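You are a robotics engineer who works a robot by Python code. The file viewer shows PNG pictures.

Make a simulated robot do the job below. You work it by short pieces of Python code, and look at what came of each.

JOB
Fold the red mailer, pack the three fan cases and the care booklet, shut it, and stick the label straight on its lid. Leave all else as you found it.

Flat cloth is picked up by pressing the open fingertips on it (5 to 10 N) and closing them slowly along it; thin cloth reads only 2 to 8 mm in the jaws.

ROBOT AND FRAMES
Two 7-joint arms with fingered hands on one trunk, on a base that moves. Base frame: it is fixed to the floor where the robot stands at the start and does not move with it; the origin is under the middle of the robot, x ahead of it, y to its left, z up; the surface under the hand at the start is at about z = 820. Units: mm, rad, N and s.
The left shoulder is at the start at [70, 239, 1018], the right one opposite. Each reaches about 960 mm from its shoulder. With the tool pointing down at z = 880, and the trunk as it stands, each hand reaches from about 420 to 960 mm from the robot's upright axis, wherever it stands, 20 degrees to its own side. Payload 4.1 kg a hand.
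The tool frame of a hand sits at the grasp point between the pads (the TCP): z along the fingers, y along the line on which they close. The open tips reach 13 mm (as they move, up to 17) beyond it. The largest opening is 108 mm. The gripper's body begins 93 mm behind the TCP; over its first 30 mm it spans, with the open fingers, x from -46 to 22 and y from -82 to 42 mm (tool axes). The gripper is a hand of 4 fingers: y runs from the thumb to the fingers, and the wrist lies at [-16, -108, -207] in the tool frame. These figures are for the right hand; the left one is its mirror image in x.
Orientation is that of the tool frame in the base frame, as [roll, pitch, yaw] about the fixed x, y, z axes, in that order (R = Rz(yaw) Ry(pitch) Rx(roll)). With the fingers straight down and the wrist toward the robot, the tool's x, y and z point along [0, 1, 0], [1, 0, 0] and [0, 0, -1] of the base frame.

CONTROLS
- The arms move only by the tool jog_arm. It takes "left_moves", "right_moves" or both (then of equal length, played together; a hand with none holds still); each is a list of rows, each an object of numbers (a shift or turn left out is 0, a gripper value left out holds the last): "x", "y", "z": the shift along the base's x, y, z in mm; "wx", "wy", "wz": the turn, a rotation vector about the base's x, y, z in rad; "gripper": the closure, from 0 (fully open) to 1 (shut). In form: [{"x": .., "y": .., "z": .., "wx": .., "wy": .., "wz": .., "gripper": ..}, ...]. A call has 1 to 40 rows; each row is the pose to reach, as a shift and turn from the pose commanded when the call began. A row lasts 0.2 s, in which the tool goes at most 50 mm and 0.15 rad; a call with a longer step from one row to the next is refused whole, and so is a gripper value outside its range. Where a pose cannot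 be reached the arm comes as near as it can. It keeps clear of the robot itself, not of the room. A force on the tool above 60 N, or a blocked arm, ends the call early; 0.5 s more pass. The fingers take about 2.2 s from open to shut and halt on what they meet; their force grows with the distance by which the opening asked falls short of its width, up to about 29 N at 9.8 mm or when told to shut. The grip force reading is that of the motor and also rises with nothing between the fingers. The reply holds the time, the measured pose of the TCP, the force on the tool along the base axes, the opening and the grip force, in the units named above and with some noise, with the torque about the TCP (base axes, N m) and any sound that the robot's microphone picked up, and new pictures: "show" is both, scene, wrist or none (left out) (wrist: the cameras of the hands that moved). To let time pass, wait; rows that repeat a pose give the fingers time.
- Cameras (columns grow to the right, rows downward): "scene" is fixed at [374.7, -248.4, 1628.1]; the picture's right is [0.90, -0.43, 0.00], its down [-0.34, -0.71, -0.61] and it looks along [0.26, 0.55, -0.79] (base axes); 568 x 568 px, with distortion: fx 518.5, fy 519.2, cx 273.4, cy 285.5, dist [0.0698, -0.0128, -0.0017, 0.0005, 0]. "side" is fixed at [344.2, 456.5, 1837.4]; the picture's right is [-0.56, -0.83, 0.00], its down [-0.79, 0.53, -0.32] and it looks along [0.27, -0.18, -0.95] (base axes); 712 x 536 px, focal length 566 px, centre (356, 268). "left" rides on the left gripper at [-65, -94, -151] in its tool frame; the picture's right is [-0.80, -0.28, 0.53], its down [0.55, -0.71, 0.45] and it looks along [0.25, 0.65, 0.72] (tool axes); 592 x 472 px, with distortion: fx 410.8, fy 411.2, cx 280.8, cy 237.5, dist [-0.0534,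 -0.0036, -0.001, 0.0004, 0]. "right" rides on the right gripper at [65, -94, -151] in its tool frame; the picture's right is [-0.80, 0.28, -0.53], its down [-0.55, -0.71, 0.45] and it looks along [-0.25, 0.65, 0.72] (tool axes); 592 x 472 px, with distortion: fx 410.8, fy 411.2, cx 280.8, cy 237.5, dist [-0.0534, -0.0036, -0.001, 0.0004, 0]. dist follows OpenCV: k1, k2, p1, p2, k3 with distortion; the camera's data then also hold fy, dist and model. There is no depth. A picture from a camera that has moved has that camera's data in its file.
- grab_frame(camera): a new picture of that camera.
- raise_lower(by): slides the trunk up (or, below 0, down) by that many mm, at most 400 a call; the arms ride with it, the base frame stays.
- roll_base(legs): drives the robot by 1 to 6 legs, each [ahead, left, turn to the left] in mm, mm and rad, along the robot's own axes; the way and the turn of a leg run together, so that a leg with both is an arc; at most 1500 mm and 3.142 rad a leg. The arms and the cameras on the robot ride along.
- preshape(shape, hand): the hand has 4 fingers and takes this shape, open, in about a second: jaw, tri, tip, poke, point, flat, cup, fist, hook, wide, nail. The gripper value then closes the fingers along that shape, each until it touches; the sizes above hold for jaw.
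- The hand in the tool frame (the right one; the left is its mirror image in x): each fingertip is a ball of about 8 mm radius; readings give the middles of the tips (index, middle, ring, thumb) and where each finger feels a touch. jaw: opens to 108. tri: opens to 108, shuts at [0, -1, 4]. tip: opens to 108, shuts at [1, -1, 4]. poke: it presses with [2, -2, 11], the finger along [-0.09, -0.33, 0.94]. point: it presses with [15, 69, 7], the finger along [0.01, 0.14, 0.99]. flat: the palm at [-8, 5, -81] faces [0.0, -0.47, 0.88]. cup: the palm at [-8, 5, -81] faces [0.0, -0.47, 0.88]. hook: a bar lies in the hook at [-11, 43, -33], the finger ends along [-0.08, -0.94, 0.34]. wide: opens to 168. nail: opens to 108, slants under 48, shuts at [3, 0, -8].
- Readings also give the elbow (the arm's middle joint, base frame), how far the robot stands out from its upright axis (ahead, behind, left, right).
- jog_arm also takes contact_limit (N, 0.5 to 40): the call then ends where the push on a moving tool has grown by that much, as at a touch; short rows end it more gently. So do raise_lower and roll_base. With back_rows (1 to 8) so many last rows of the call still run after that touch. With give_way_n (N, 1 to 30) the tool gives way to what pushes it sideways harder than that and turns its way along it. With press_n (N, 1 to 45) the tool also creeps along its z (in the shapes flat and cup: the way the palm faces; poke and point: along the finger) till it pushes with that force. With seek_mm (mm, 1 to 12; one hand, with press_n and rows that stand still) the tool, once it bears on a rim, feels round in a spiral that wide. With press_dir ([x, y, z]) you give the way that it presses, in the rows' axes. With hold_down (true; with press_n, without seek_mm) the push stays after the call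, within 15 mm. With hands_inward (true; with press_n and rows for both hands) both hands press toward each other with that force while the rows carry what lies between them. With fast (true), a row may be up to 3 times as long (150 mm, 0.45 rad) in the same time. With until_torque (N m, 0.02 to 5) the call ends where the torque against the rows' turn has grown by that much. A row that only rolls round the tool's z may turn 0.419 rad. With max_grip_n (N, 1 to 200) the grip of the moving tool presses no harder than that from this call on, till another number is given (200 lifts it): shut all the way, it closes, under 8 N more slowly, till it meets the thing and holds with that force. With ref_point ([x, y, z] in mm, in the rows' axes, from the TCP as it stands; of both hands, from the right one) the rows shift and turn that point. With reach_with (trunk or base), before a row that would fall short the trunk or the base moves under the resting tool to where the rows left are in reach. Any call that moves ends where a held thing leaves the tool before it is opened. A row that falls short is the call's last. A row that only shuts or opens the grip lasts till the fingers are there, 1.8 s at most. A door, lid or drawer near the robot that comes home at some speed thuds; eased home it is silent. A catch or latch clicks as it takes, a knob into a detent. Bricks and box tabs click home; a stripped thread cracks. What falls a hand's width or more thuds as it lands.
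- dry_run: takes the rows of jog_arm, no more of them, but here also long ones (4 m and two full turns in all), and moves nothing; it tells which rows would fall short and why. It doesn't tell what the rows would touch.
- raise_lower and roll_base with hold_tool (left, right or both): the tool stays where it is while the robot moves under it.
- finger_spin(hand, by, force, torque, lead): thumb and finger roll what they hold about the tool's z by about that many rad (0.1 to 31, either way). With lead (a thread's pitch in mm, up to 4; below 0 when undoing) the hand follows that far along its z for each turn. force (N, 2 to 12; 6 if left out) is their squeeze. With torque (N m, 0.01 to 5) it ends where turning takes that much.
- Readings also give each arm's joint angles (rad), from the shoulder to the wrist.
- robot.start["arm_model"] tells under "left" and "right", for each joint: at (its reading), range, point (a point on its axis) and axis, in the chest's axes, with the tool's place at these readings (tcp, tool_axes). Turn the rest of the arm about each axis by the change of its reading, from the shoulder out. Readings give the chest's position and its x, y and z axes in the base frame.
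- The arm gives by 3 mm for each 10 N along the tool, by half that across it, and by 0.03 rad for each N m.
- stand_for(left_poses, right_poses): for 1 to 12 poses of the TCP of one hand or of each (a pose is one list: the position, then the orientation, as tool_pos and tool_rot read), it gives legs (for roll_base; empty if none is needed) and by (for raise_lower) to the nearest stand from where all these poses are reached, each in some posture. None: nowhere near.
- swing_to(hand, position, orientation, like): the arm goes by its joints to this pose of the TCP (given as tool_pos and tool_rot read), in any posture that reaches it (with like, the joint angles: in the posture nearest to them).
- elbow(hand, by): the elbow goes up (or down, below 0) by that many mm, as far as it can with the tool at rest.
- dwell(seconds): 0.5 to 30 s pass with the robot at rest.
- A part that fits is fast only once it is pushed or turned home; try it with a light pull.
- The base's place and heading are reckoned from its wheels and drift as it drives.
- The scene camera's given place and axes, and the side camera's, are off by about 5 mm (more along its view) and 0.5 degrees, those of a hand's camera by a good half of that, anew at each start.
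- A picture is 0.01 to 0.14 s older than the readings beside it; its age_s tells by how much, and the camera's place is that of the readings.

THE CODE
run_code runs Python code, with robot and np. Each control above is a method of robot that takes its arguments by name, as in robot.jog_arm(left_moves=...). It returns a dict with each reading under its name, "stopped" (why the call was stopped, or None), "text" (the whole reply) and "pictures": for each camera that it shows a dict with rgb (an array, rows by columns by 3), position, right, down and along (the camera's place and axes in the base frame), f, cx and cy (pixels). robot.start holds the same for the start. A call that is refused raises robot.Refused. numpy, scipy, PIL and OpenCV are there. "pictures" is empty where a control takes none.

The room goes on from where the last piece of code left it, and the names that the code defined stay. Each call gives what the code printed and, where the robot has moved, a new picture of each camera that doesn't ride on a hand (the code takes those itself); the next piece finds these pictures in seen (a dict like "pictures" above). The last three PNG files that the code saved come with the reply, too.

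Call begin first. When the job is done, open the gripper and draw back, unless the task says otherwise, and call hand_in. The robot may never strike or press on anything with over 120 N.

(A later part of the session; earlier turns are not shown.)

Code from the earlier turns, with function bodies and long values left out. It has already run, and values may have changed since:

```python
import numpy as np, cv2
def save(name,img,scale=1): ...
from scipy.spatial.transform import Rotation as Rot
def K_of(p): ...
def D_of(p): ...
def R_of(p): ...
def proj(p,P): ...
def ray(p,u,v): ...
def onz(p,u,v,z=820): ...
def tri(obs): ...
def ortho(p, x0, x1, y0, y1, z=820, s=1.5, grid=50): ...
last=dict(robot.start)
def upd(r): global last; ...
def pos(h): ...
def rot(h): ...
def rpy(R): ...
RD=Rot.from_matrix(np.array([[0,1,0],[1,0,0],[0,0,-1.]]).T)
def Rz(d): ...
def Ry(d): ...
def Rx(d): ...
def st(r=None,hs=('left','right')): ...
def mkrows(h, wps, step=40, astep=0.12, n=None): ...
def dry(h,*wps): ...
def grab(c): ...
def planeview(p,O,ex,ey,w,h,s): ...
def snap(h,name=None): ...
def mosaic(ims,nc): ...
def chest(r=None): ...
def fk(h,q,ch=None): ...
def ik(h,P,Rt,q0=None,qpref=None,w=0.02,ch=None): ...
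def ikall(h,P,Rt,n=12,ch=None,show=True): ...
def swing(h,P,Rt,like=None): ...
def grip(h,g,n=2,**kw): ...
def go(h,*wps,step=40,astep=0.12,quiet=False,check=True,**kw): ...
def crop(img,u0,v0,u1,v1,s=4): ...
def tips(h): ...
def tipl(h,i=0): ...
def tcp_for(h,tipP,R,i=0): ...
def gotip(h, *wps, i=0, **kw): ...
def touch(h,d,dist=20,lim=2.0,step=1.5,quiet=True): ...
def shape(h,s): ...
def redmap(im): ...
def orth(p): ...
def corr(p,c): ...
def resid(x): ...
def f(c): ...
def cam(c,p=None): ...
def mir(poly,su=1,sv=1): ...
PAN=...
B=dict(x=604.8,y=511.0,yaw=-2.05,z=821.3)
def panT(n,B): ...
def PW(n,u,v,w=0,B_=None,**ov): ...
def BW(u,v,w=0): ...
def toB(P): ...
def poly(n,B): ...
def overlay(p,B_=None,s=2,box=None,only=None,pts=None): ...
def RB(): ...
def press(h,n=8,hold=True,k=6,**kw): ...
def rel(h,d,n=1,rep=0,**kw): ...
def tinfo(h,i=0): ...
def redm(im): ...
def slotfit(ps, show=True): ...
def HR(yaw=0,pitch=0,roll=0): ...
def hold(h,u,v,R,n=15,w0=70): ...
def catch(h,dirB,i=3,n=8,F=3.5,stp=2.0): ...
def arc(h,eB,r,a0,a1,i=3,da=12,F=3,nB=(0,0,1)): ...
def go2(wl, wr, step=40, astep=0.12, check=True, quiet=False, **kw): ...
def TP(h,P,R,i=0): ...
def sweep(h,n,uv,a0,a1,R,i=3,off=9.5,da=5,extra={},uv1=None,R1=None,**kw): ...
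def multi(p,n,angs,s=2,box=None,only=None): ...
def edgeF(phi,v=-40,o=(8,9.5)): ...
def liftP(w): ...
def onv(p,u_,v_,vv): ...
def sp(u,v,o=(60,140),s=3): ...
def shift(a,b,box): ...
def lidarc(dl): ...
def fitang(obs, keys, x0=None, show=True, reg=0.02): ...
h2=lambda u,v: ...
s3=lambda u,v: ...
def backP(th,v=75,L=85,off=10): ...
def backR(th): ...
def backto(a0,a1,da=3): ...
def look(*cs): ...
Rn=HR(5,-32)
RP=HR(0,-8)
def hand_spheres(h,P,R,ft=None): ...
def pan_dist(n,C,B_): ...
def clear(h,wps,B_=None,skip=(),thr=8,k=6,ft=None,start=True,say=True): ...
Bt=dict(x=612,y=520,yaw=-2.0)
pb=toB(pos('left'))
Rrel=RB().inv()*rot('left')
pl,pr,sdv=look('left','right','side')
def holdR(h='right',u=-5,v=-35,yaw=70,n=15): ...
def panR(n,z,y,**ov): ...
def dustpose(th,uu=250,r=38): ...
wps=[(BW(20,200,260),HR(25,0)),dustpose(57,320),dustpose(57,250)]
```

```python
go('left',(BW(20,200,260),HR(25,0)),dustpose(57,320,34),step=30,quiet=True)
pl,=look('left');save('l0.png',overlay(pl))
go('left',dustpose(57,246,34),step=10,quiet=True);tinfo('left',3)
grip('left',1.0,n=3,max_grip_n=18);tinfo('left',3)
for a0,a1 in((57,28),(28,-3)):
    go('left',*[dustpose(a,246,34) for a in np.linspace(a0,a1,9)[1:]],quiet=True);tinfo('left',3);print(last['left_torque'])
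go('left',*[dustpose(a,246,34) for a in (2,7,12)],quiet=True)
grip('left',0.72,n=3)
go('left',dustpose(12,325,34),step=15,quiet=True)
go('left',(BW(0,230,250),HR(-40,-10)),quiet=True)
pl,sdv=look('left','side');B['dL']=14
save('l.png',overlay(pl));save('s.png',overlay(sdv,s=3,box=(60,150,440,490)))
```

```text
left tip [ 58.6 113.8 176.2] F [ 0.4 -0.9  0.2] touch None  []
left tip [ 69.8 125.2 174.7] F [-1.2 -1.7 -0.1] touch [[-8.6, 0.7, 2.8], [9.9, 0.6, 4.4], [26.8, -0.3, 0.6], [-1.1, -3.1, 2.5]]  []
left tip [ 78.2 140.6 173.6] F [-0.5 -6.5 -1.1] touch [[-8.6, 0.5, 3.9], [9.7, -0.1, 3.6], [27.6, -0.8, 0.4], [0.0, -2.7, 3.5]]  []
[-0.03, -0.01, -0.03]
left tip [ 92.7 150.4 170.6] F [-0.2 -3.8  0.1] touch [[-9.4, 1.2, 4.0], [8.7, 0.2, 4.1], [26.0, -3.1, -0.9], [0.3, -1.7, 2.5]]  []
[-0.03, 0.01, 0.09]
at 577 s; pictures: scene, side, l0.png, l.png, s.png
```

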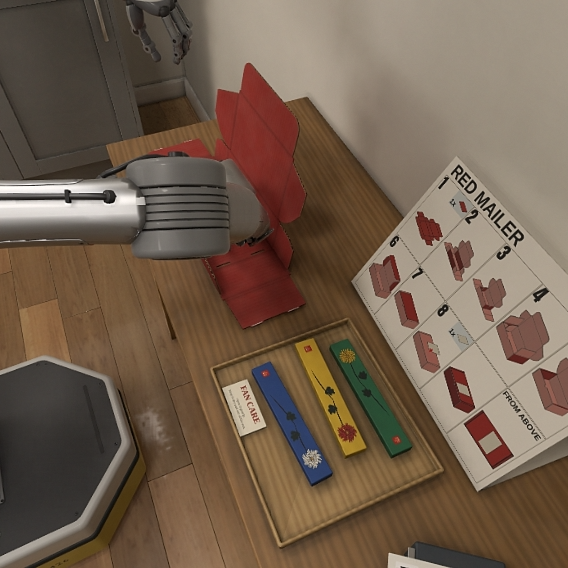

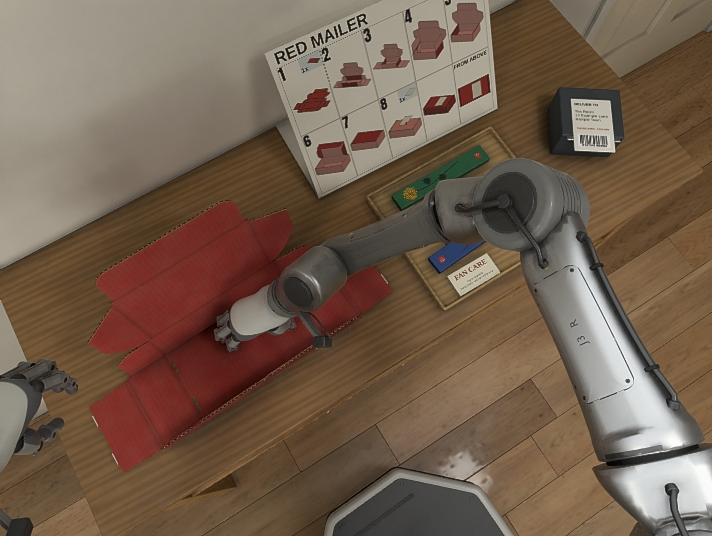

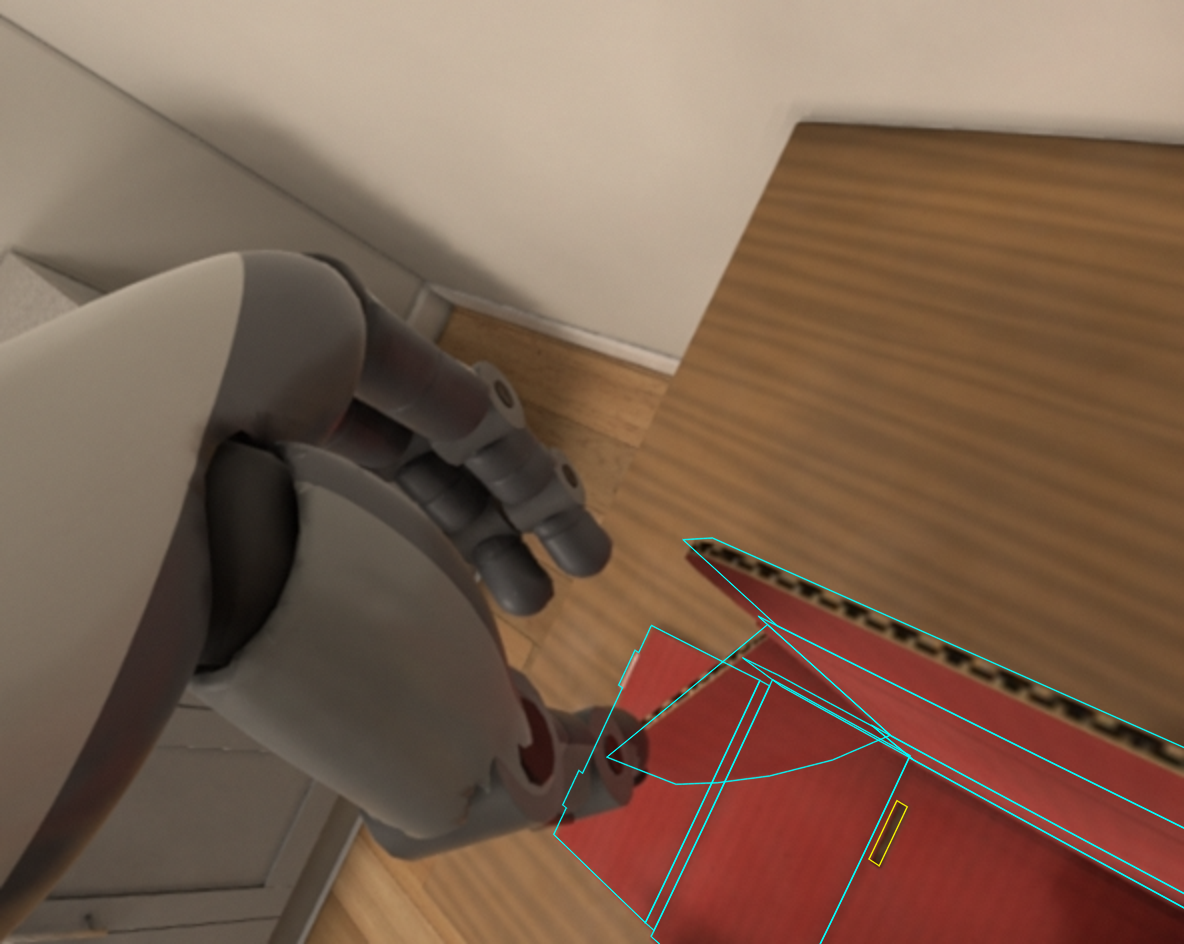

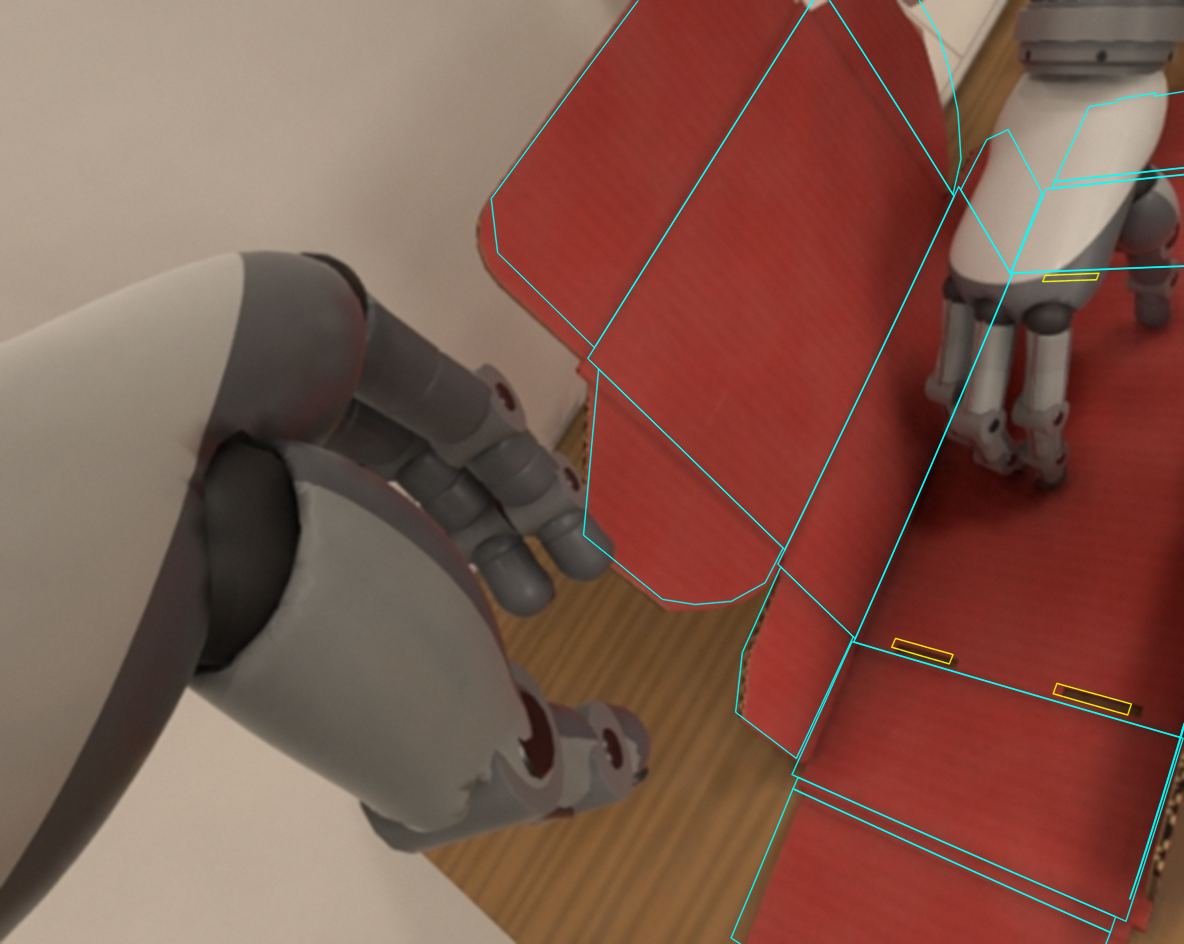

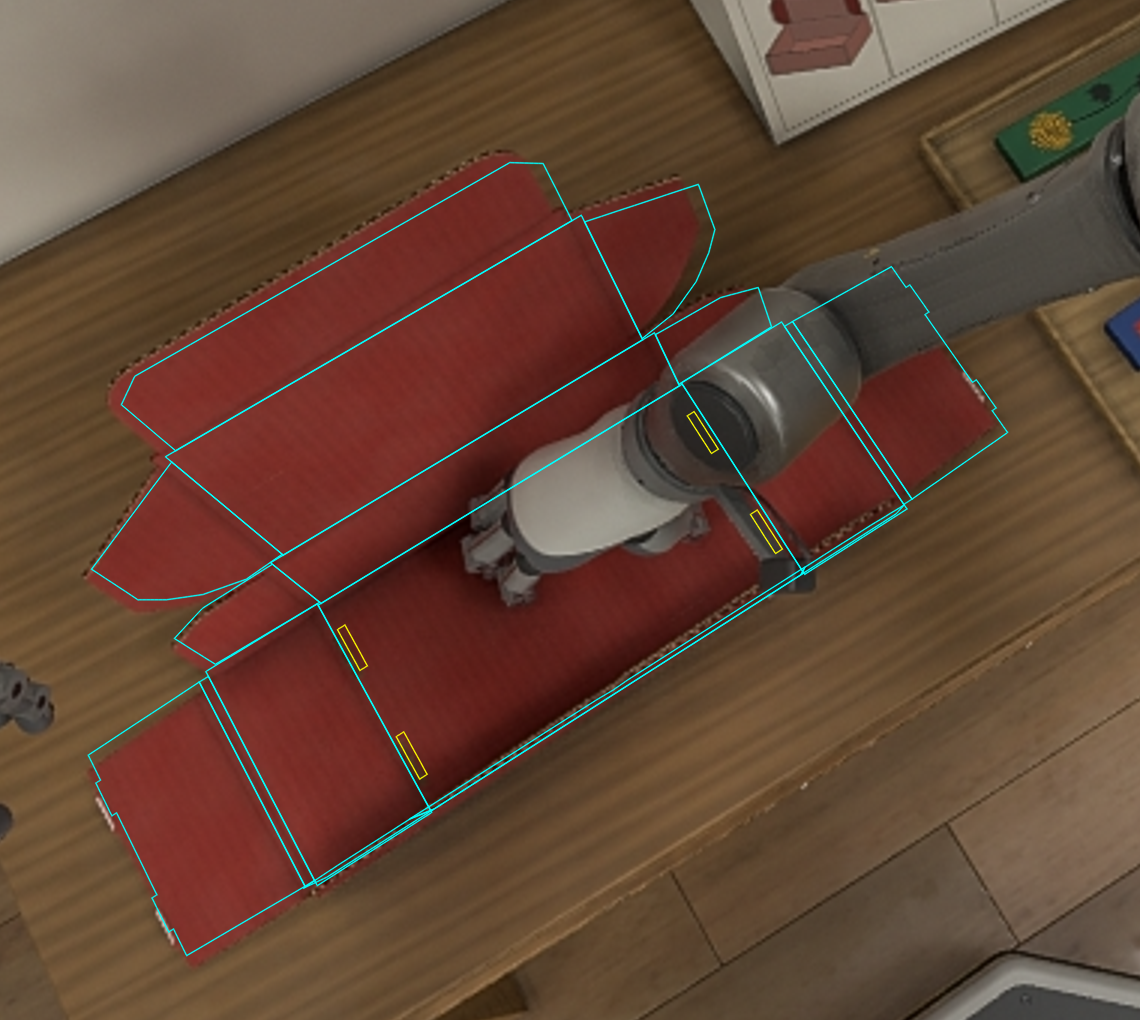

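```python
slotfit([pl,sdv])
shape('left','point');print(last['left_fingertips'])
def earpose(h,n,th,r=52,hh=45,off=10.5,ov={}):
    sv=1 if n[-1]=='L' else -1;su=-1 if n[1]=='f' else 1
    P=PW(n,su*(71.5+hh),sv*(125.5+r),-off,**{n:th},**ov)
    yaw=np.interp(th,[0,90,125],[-25,-90,-112]) if su<0 else np.interp(th,[0,60,125],[-110,-95,-65])
    return TP(h,P,HR(sv*yaw,-32),0)
def earrun(h,n,a0,a1,da=6,**kw):
    A=list(np.linspace(a0,a1,int(np.ceil(abs(a1-a0)/da))+1)[1:])+[a1]
    go(h,*[earpose(h,n,a,**kw) for a in A],quiet=True);print(n,a1,end=' ');tinfo(h,0)
wps=[TP('left',BW(-130,230,140),HR(-25,-32)),earpose('left','efL',-25)]
clear('left',wps)
for a in(0,30,60,90,120): clear('left',[earpose('left','efL',a)],B_={**B,'efL':a},start=False)
go('left',*wps,step=30,quiet=True)
earrun('left','efL',-25,60);earrun('left','efL',60,120,da=5)
pl,pr=look('left','right');save('r0.png',multi(pr,'efL',[110,120,130]))
earrun('left','efL',120,55)
pl,pr=look('left','right');save('r.png',multi(pr,'efL',[70,80,90]));save('l.png',multi(pl,'efL',[70,80,90]))
```

```text
fit [611.89 523.1    0.27] 855
[[-15.4, 67.9, -0.8], [10.2, -8.1, -57.9], [26.2, -9.4, -67.3], [-10.9, 34.7, -29.6]]
clear left {}
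clear left {'efL': (1.0, 'tip0', np.float64(1.0))}
clear left {'efL': (1.0, 'tip0', np.float64(1.0))}
clear left {'efL': (1.0, 'tip0', np.float64(1.0))}
clear left {'efL': (1.0, 'tip0', np.float64(0.0))}
clear left {'efL': (1.0, 'tip0', np.float64(1.0))}
efL 60 left tip [-38.9 160.5  50.7] F [0.2 1.3 1.1] touch [[-12.0, 75.6, 4.4], None, None, None]  []
efL 120 left tip [-29.  109.3  51.9] F [0.9 1.8 0. ] touch [[-19.9, 73.0, 6.8], None, None, None]  []
efL 55 left tip [-43.7 163.   49.9] F [ 0.3  0.4 -0.7] touch None  []
at 593 s; pictures: scene, side, r0.png, r.png, l.png
```

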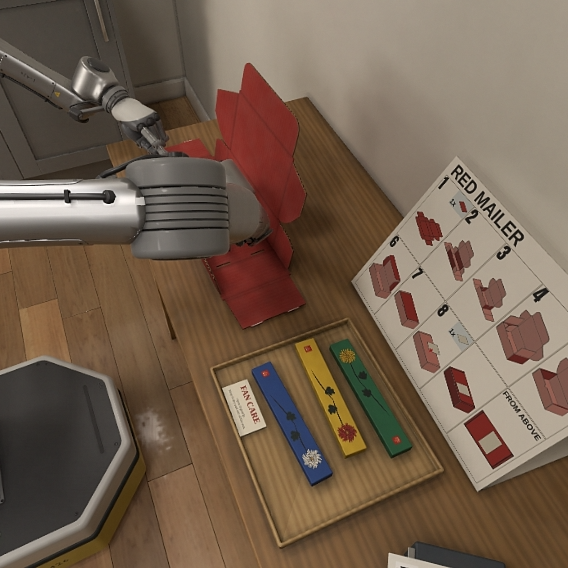

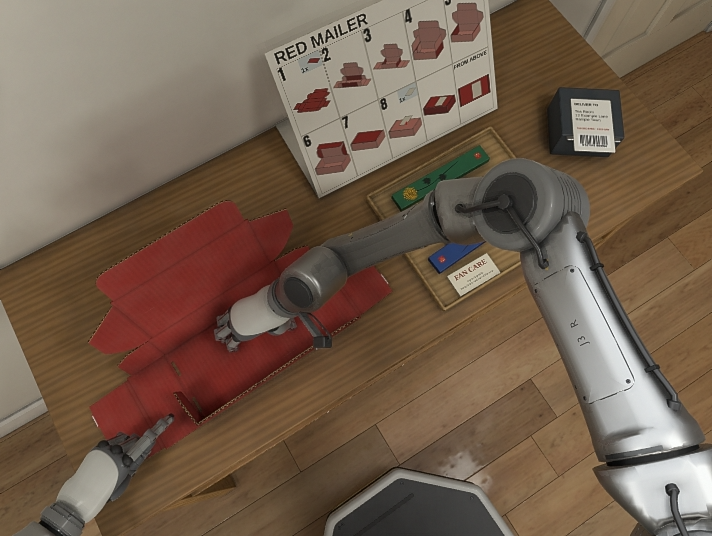

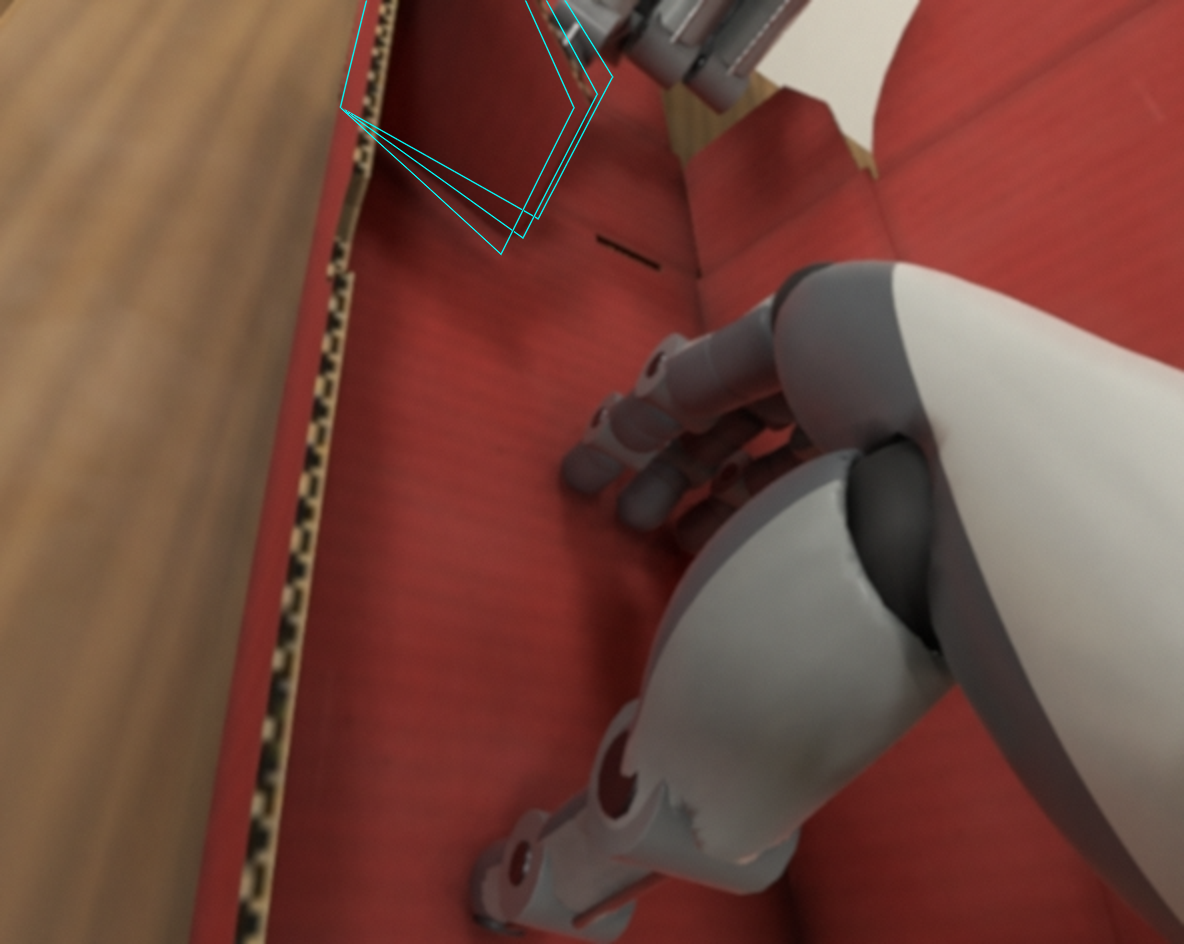

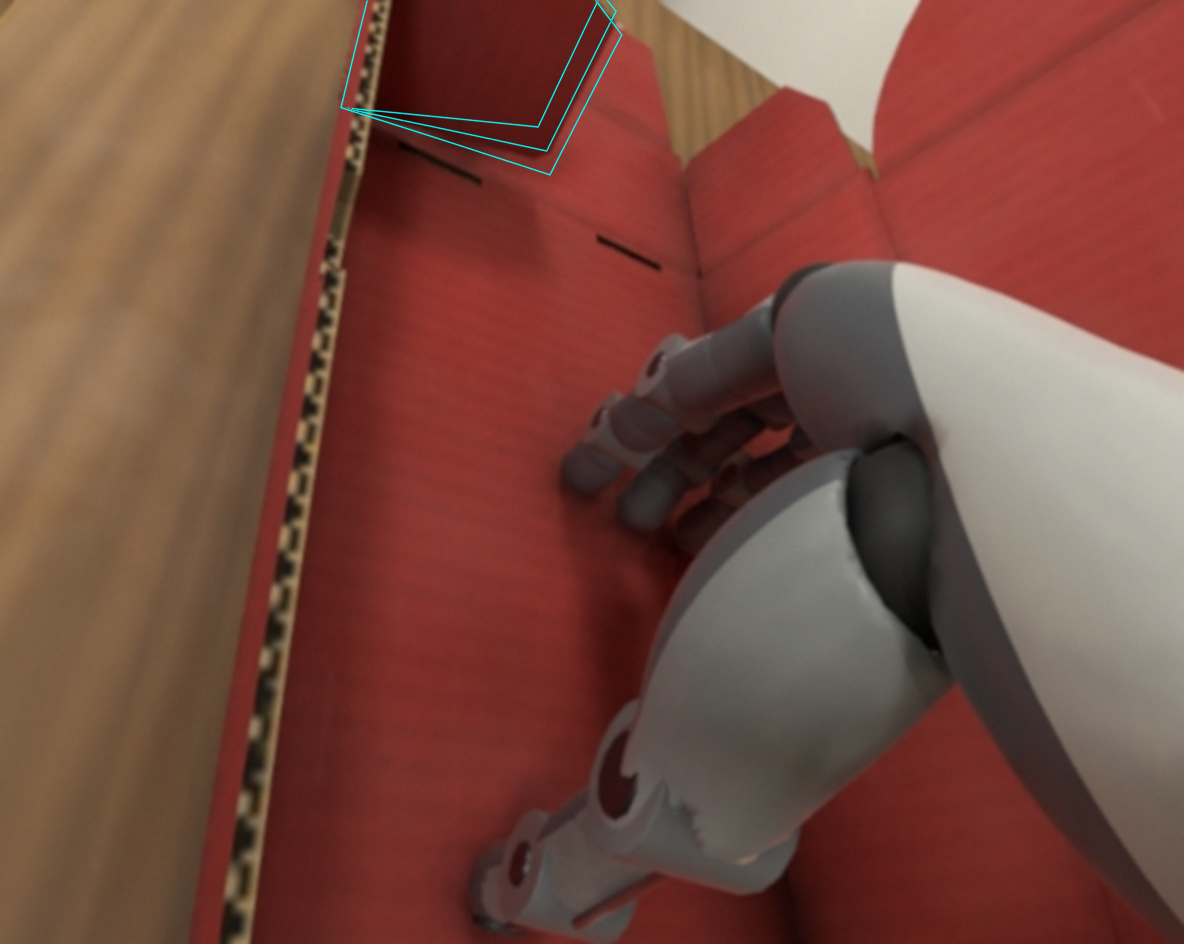

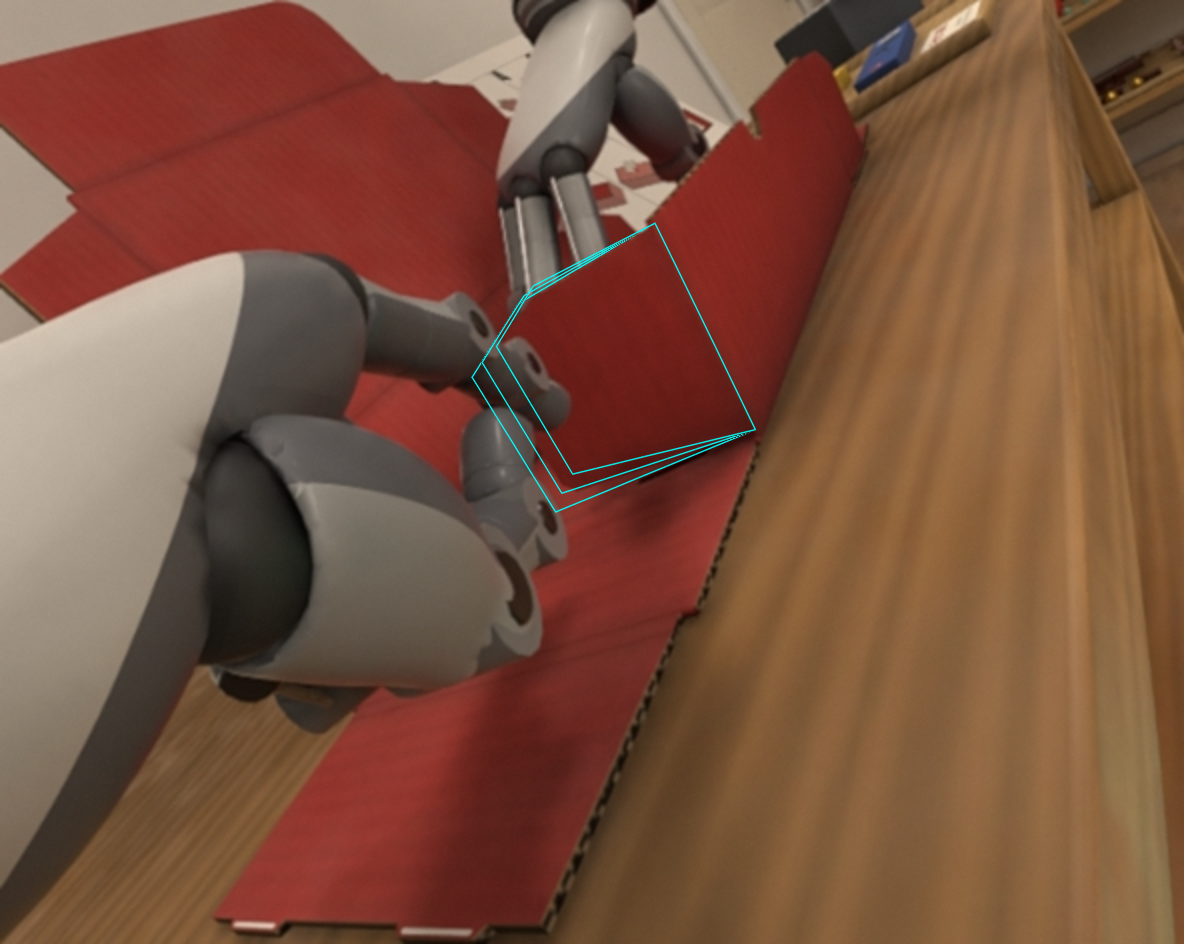

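```python
B['efL']=82
import inspect
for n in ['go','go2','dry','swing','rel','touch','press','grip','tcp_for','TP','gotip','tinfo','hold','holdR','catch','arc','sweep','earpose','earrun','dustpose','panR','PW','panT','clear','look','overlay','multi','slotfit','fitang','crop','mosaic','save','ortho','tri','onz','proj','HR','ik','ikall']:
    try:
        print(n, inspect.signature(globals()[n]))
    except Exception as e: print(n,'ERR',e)
print(B)
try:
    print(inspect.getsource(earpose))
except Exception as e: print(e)
ps=look('scene','side','left')
print(type(ps))
```

```text
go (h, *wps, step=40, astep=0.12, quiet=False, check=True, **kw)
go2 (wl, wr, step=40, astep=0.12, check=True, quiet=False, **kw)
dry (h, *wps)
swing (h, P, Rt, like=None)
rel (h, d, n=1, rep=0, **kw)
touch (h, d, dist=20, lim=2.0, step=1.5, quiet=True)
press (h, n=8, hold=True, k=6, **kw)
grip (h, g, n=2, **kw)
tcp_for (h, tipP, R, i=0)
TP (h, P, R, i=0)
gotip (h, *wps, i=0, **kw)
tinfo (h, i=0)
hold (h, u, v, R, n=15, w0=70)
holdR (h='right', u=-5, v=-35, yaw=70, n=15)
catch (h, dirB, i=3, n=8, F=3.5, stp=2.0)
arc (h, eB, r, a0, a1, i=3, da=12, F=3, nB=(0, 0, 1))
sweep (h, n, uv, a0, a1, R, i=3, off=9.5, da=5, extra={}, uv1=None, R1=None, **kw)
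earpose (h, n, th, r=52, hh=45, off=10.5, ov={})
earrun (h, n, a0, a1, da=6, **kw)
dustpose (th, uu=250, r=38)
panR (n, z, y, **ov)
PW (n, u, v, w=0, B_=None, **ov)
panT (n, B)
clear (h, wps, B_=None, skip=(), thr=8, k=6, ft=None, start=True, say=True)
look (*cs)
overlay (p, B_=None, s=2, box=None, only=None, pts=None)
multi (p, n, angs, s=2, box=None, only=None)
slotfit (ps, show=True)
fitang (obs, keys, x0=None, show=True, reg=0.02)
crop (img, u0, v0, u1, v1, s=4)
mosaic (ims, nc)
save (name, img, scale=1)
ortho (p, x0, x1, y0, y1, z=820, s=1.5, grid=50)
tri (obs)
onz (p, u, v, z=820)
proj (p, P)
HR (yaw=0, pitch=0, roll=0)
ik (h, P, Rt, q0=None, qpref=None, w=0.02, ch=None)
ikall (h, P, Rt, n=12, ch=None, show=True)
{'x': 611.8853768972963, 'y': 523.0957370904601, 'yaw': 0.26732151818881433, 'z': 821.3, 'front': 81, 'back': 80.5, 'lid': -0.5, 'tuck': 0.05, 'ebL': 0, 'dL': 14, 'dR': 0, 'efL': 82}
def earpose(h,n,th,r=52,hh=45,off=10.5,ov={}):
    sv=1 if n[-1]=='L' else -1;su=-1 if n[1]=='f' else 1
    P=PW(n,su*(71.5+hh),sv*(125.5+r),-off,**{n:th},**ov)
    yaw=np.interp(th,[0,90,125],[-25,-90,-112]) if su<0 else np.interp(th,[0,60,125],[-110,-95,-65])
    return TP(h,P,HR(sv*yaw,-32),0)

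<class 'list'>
at 594 s; pictures: scene, side
```

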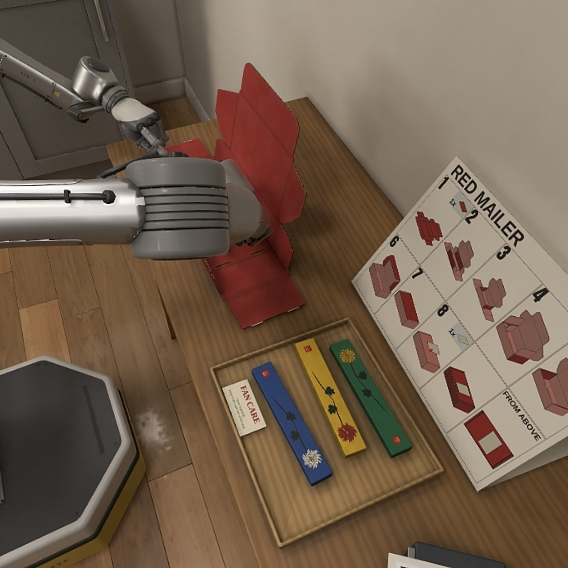

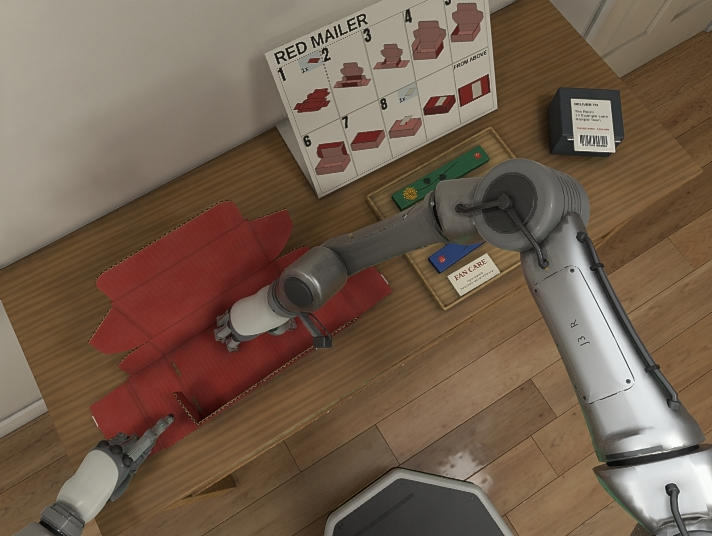

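```python
print(PAN)
print(last['text'])
for th in [0,30,60,90,120]:
    w=earpose('left','ebL',th)
    q,e,a,pts=ik('left',*w)
    print(th,toB(w[0]).round(),q.round(2),round(e,1),round(a,1),pts[3].round(),pts[5].round());clear('left',[w],start=False)
```

```text
{'floor': (None, None, None, [(-71.5, -127.5), (71.5, -127.5), (71.5, 127.5), (-71.5, 127.5)]), 'front': ('floor', (-71.5, 0), (0, 1), [(-71.5, -125.5), (-71.5, 125.5), (-144.5, 125.5), (-144.5, 10), (-135, 0), (-144.5, -10), (-144.5, -125.5)]), 'back': ('floor', (71.5, 0), (0, -1), [(71.5, -125.5), (71.5, 125.5), (144.5, 125.5), (144.5, -125.5)]), 'lid': ('back', (144.5, 0), (0, -1), [(144.5, -117.5), (144.5, 117.5), (284.5, 117.5), (284.5, -117.5)]), 'tuck': ('lid', (284.5, 0), (0, -1), [(284.5, -112), (284.5, 112), (338, 112), (351.5, 98), (351.5, -98), (338, -112)]), 'efL': ('front', (0, 125.5), (1, 0), [(-73.5, 125.5), (-142, 125.5), (-140, 170), (-127, 194), (-75, 194)]), 'ebL': ('back', (0, 125.5), (1, 0), [(73.5, 125.5), (142, 125.5), (140, 170), (127, 194), (75, 194)]), 'dL': ('lid', (0, 117.5), (1, 0), [(146, 117.5), (152, 140), (170, 160), (190, 173), (208, 181), (255, 181), (278, 117.5)]), 'sL': ('floor', (0, 127.5), (1, 0), [(-72.5, 127.5), (72.5, 127.5), (72.5, 201.5), (-72.5, 201.5)]), 'rL': ('sL', (0, 201.5), (1, 0), [(-69, 201.5), (69, 201.5), (69, 207.5), (-69, 207.5)]), 'iL': ('rL', (0, 207.5), (1, 0), [(-69, 207.5), (69, 207.5), (66, 280.5), (49, 280.5), (49, 283.5), (27, 283.5), (27, 280.5), (-27, 280.5), (-27, 283.5), (-49, 283.5), (-49, 280.5), (-66, 280.5)]), 'efR': ('front', (0, -125.5), (-1, 0), [(-73.5, -125.5), (-142, -125.5), (-140, -170), (-127, -194), (-75, -194)]), 'ebR': ('back', (0, -125.5), (-1, 0), [(73.5, -125.5), (142, -125.5), (140, -170), (127, -194), (75, -194)]), 'dR':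 ('lid', (0, -117.5), (-1, 0), [(146, -117.5), (152, -140), (170, -160), (190, -173), (208, -181), (255, -181), (278, -117.5)]), 'sR': ('floor', (0, -127.5), (-1, 0), [(-72.5, -127.5), (72.5, -127.5), (72.5, -201.5), (-72.5, -201.5)]), 'rR': ('sR', (0, -201.5), (-1, 0), [(-69, -201.5), (69, -201.5), (69, -207.5), (-69, -207.5)]), 'iR': ('rR', (0, -207.5), (-1, 0), [(-69, -207.5), (69, -207.5), (66, -280.5), (49, -280.5), (49, -283.5), (27, -283.5), (27, -280.5), (-27, -280.5), (-27, -283.5), (-49, -283.5), (-49, -280.5), (-66, -280.5)])}
clock: 594.0
left_tool_pos: [555.0, 744.4, 835.5]
left_tool_rot: [2.582, -0.002, 0.447]
left_wrist_force: [-0.6, 0.3, 0.2]
left_mean force: [-0.18, 0.15, 0.18]
left_torque: [0.01, 0.01, 0.0]
left_finger_gap: 0.0
left_finger_force: 0.0
left_shape: point
left_fingertips: [[-14.2, 68.3, 0.5], [10.0, -8.0, -61.0], [26.2, -9.4, -67.3], [-10.9, 34.7, -29.6]]
left_joint angles: [0.394, 1.121, -1.033, 1.593, -0.232, 0.517, 1.068]
left_elbow: [199.8, 1065.5, 1088.7]
right_tool_pos: [611.2, 489.0, 834.7]
right_tool_rot: [3.131, 0.008, 2.786]
right_wrist_force: [-0.1, 0.1, 13.6]
right_mean force: [0.96, -0.18, 14.28]
right_still pressing with: 15
right_torque: [0.23, -0.16, 0.0]
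right_finger_gap: 90.2
right_finger_force: 0.6
right_shape: jaw
right_fingertips: [[9.4, 53.4, 4.7], [-9.9, 52.1, 4.2], [-27.5, 53.9, 0.2], [-6.0, -52.9, 2.5]]
right_touch: [-, [-10.2, 53.3, 11.5], -, [-3.4, -59.5, 10.7]]
right_joint angles: [1.452, 0.651, -2.073, 1.44, -0.592, 0.157, 2.135]
right_elbow: [452.0, 147.2, 1243.3]
trunk travel left (down, up): [-759.0, 181.0]
robot x, y, heading: [-1.6, 501.4, -0.001]
stands out: [674.0, 289.0, 639.0, 434.0]
chest position: [1.4, 502.5, 1252.0]
chest axes: [[1.0, -0.0036, -0.0027], [0.0036, 1.0, -0.0012], [0.0027, 0.0012, 1.0]]
0 [123. 227.   7.] [ 1.13  0.54 -2.52  0.29  0.68  1.59  0.71] 40.8 13.7 [ 419.  858. 1112.] [732. 921. 989.]
clear left {'ebL': (0.6, 'f0', np.float64(0.0))}
30 [ 89. 230.  11.] [ 1.1   0.55 -2.52  0.3   0.74  1.63  0.75] 19.0 6.3 [ 412.  866. 1103.] [719. 938. 971.]
clear left {'ebL': (6.5, 'f0', np.float64(0.0))}
60 [ 59. 217.  15.] [ 1.01  0.63 -1.89  0.39  0.2   1.55  0.87] 0.0 0.0 [ 398.  887. 1094.] [703. 940. 955.]
clear left {}
90 [ 33. 196.  17.] [ 0.72  0.85 -1.14  0.99 -0.39  1.04  1.16] 0.0 0.0 [ 319.  979. 1074.] [628. 920. 957.]
clear left {}
120 [ 20. 168.  17.] [ 0.59  0.92 -1.06  1.32 -0.39  0.62  1.25] 0.0 0.0 [ 275. 1008. 1064.] [567. 883. 956.]
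clear left {}
at 594 s; pictures: none, as the robot has not moved
```

```python
def earpose(h,n,th,r=52,hh=45,off=10.5,ov={},yaw=None,pit=-32,roll=0):
    sv=1 if n[-1]=='L' else -1;su=-1 if n[1]=='f' else 1
    P=PW(n,su*(71.5+hh),sv*(125.5+r),-off,**{n:th},**ov)
    if yaw is None: yaw=np.interp(th,[0,90,125],[-25,-90,-112]) if su<0 else np.interp(th,[0,60,125],[-88,-85,-65])
    return TP(h,P,HR(sv*yaw,pit,roll),0)
for yaw,pit in [(-90,-32),(-85,-40),(-80,-40),(-90,-45),(-75,-45)]:
    w=earpose('left','ebL',0,off=16,yaw=yaw,pit=pit)
    q,e,a,pts=ik('left',*w)
    print(yaw,pit,toB(w[0]).round(),q.round(2),round(e,1),round(a,1),pts[3].round(),pts[5].round());clear('left',[w],start=False)
    dry('left',w)
```

```text
-90 -32 [109. 236.   6.] [ 1.08  0.56 -2.52  0.32  0.88  1.51  0.81] 12.6 4.2 [ 407.  870. 1097.] [709. 953. 958.]
clear left {'ebL': (4.1, 'f0', np.float64(1.0))}
left hand would fall short: row 2 (row 2: the arm is stretched; short by 26.0 mm and 0.07 rad; the last pose is in reach with the trunk moved by -100.0 mm; with reach_with the robot looks for a place from which the rows are in reach)
left fingertips at the last pose, as now bent (base frame): [[705.0, 702.0, 864.0], [730.0, 799.0, 875.0], [746.0, 804.0, 879.0], [709.0, 746.0, 872.0]]
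-85 -40 [104. 231.  -2.] [ 1.03  0.55 -2.52  0.34  1.04  1.53  0.77] 12.0 4.1 [ 397.  871. 1079.] [688. 963. 922.]
clear left {'ebL': (3.5, 'f0', np.float64(0.0))}
left hand would fall short: row 2 (row 2: the arm is stretched; short by 26.0 mm and 0.052 rad; the last pose is in reach with the trunk moved by -100.0 mm; with reach_with the robot looks for a place from which the rows are in reach)
left fingertips at the last pose, as now bent (base frame): [[705.0, 702.0, 864.0], [722.0, 801.0, 862.0], [737.0, 808.0, 865.0], [705.0, 747.0, 866.0]]
-80 -40 [100. 232.  -2.] [ 1.01  0.55 -2.52  0.34  1.09  1.52  0.78] 3.7 1.2 [ 393.  873. 1075.] [681. 968. 913.]
clear left {'ebL': (2.8, 'f0', np.float64(0.0))}
left hand would fall short: row 2 (row 2: the arm is stretched; short by 9.0 mm and 0.017 rad; the last pose is in reach with the trunk moved by -150.0 mm; with reach_with the robot looks for a place from which the rows are in reach)
left fingertips at the last pose, as now bent (base frame): [[705.0, 702.0, 864.0], [713.0, 802.0, 862.0], [728.0, 810.0, 865.0], [701.0, 747.0, 866.0]]
-90 -45 [109. 226.  -6.] [ 1.02  0.54 -2.52  0.34  1.06  1.57  0.74] 25.2 8.5 [ 395.  868. 1075.] [685. 959. 914.]
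clear left {'ebL': (4.4, 'f0', np.float64(1.0))}
left hand would fall short: row 2 (row 2: the arm is stretched; short by 40.0 mm and 0.122 rad; the last pose is in reach with the trunk moved by -150.0 mm; with reach_with the robot looks for a place from which the rows are in reach)
left fingertips at the last pose, as now bent (base frame): [[705.0, 702.0, 864.0], [730.0, 799.0, 853.0], [746.0, 805.0, 856.0], [709.0, 747.0, 862.0]]
-75 -45 [ 96. 228.  -6.] [ 0.98  0.53 -2.51  0.36  1.21  1.53  0.75] 0.2 0.1 [ 386.  871. 1062.] [663. 971. 885.]
clear left {'ebL': (2.0, 'f0', np.float64(1.0))}
every row is in reach
left fingertips at the last pose, as now bent (base frame): [[705.0, 702.0, 864.0], [704.0, 802.0, 853.0], [718.0, 812.0, 856.0], [698.0, 746.0, 862.0]]
at 594 s; pictures: scene, side
```

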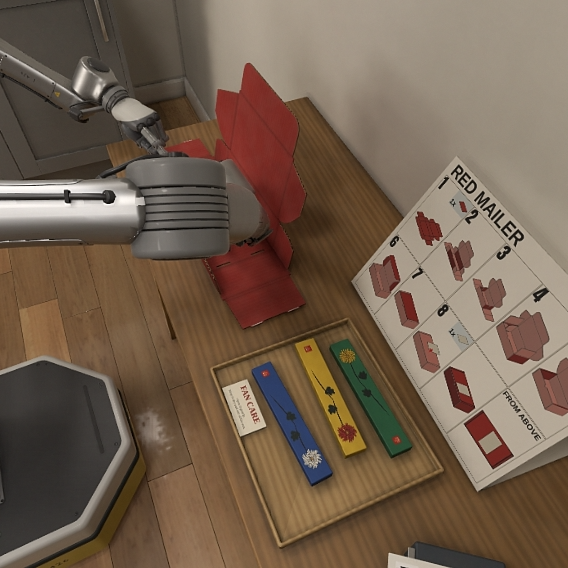

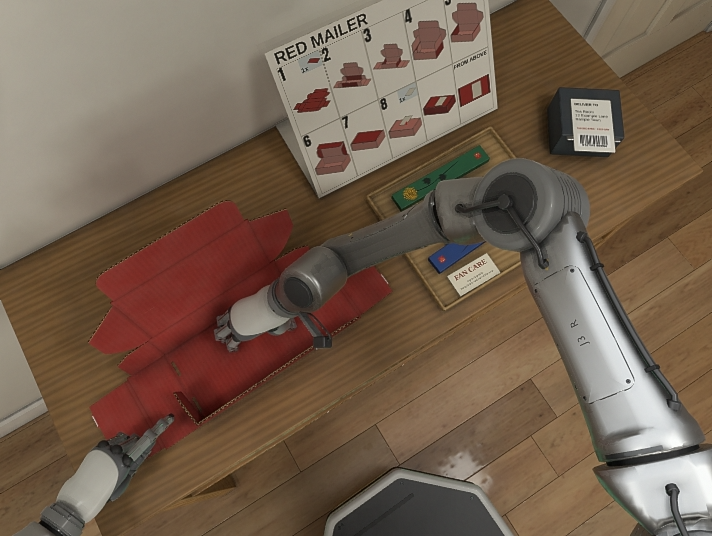

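```python
go('left',(pos('left')+[10,60,20],None),quiet=True)
rel('right',[0,0,14],n=3)
r=upd(robot.roll_base(legs=[[80,0,0]],hold_tool='both'));print(r['stopped'],r['robot x, y, heading'],r['chest position'],pos('left'),pos('right'))
print(r['left_elbow'],r['right_elbow'],r['left_joint angles'],r['right_joint angles'])
for yaw,pit in [(-100,-32),(-95,-32),(-90,-32)]:
    w=earpose('left','ebL',0,off=18,yaw=yaw,pit=pit)
    clear('left',[w],start=False)
    dry('left',w)
```

```text
None [75.9, 501.0, 0.0] [80.5, 501.5, 1252.7] [565.5 803.5 857.2] [607.9 486.6 837.2]
[212.1, 1097.3, 1130.3] [534.6, 151.2, 1283.0] [0.166, 1.297, -0.894, 1.744, -0.166, 0.579, 0.965] [1.573, 0.663, -2.262, 1.735, -0.595, -0.103, 2.225]
clear left {'ebL': (7.1, 'f0', np.float64(0.0))}
every row is in reach
left fingertips at the last pose, as now bent (base frame): [[707.0, 703.0, 862.0], [748.0, 794.0, 874.0], [765.0, 796.0, 878.0], [718.0, 745.0, 870.0]]
clear left {'ebL': (6.6, 'f0', np.float64(0.0))}
every row is in reach
left fingertips at the last pose, as now bent (base frame): [[707.0, 703.0, 862.0], [740.0, 797.0, 874.0], [756.0, 800.0, 878.0], [715.0, 746.0, 870.0]]
clear left {'ebL': (6.1, 'f0', np.float64(1.0))}
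every row is in reach
left fingertips at the last pose, as now bent (base frame): [[707.0, 703.0, 862.0], [732.0, 799.0, 874.0], [748.0, 804.0, 878.0], [711.0, 746.0, 870.0]]
at 598 s; pictures: scene, side
```

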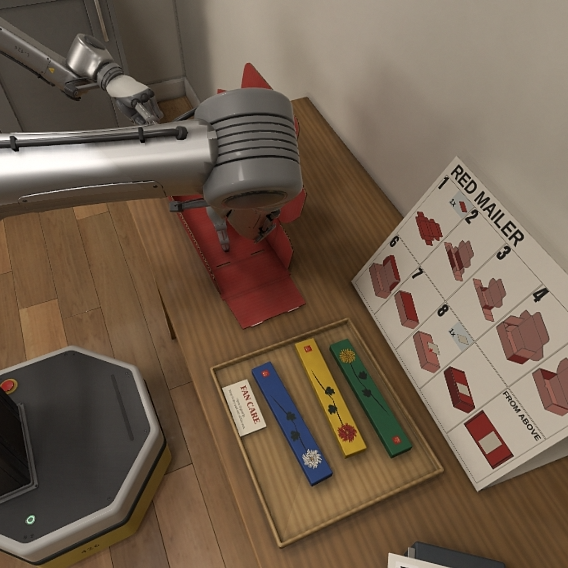

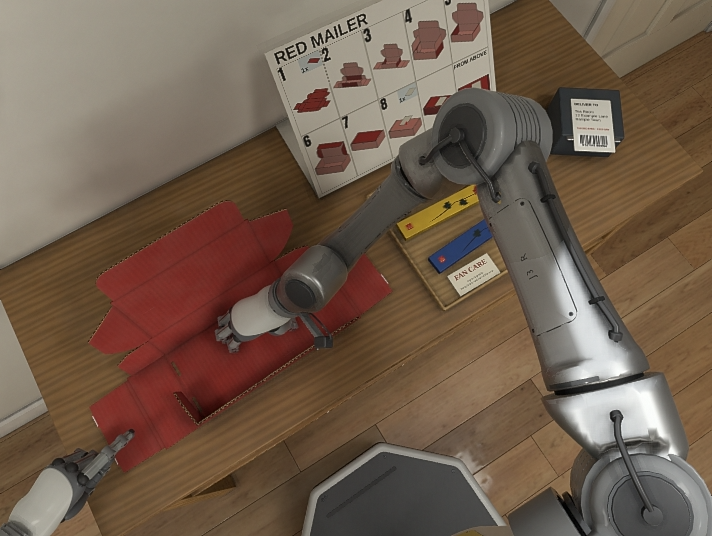

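```python
touch('right',[0,0,-1],15,lim=3);r=press('right',18);print(toB(tips('right')).round(0).tolist(),r['right_wrist_force'])
def earpose(h,n,th,r=52,hh=45,off=10.5,ov={},yaw=None,pit=-32,roll=0):
    sv=1 if n[-1]=='L' else -1;su=-1 if n[1]=='f' else 1
    P=PW(n,su*(71.5+hh),sv*(125.5+r),-off,**{n:th},**ov)
    if yaw is None: yaw=np.interp(th,[0,90,125],[-25,-90,-112]) if su<0 else np.interp(th,[0,60,125],[-100,-92,-65])
    return TP(h,P,HR(sv*yaw,pit,roll),0)
w1=earpose('left','ebL',0,r=95,off=22);w2=earpose('left','ebL',0,off=22)
clear('left',[w1,w2])
go('left',w1)
pl,ps_=look('left','side')
save('a.png',overlay(pl,s=2));save('b.png',overlay(ps_,s=3,box=(50,180,420,500)))
```

```text
[[8.0, 18.0, 10.0], [24.0, 10.0, 10.0], [42.0, 5.0, 15.0], [-16.0, -88.0, 10.0]] [-2.1, -1.7, 16.6]
clear left {}
Traceback (most recent call last):
  File "code76", line 9, in <module>
    go('left',w1)
    ~~^^^^^^^^^^^
  File "code15", line 8, in go
    raise RuntimeError(d['text'])
RuntimeError: left hand would fall short: row 6 (row 6: the arm is stretched; short by 16.0 mm and 0.052 rad; the last pose is in reach with the trunk moved by -50.0 mm; with reach_with the robot looks for a place from which the rows are in reach)
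left fingertips at the last pose, as now bent (base frame): [[710.0, 746.0, 862.0], [752.0, 837.0, 874.0], [768.0, 839.0, 878.0], [722.0, 788.0, 870.0]]
at 601 s; pictures: scene, side
```

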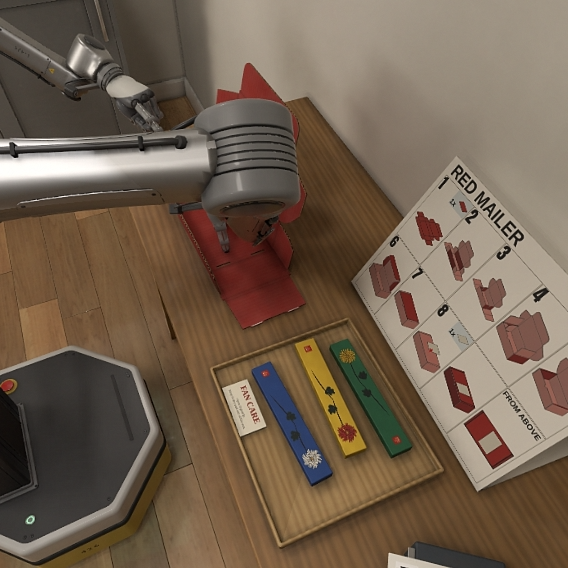

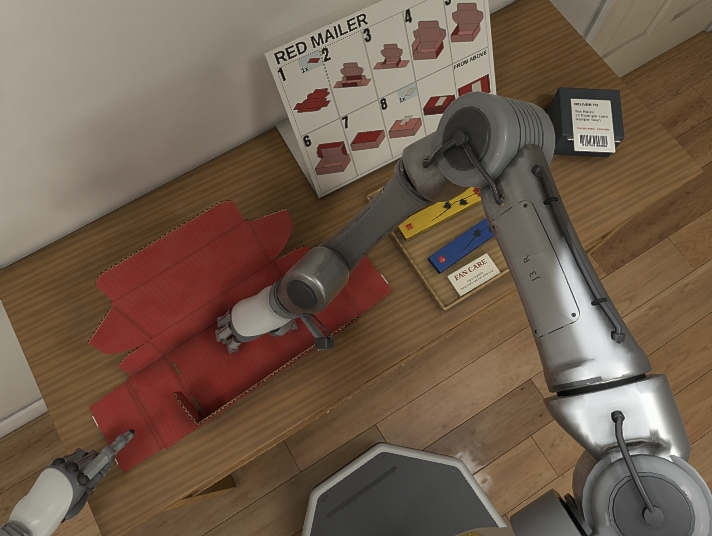

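```python
w1=earpose('left','ebL',0,r=92,off=22,yaw=-85);w2=earpose('left','ebL',0,off=22)
clear('left',[w1,w2])
go('left',w1)
pl,ps_=look('left','side')
save('a.png',overlay(pl,s=2));save('b.png',overlay(ps_,s=3,box=(50,180,420,500)))
```

```text
clear left {}
t 602.6 stopped: None sound: []
  left [720.2 799.3 826.4] [147.7  -0.1   5.4] F [-1.0, 0.5, -0.4] gap 0.0 gf 0.0
at 603 s; pictures: scene, side, a.png, b.png
```

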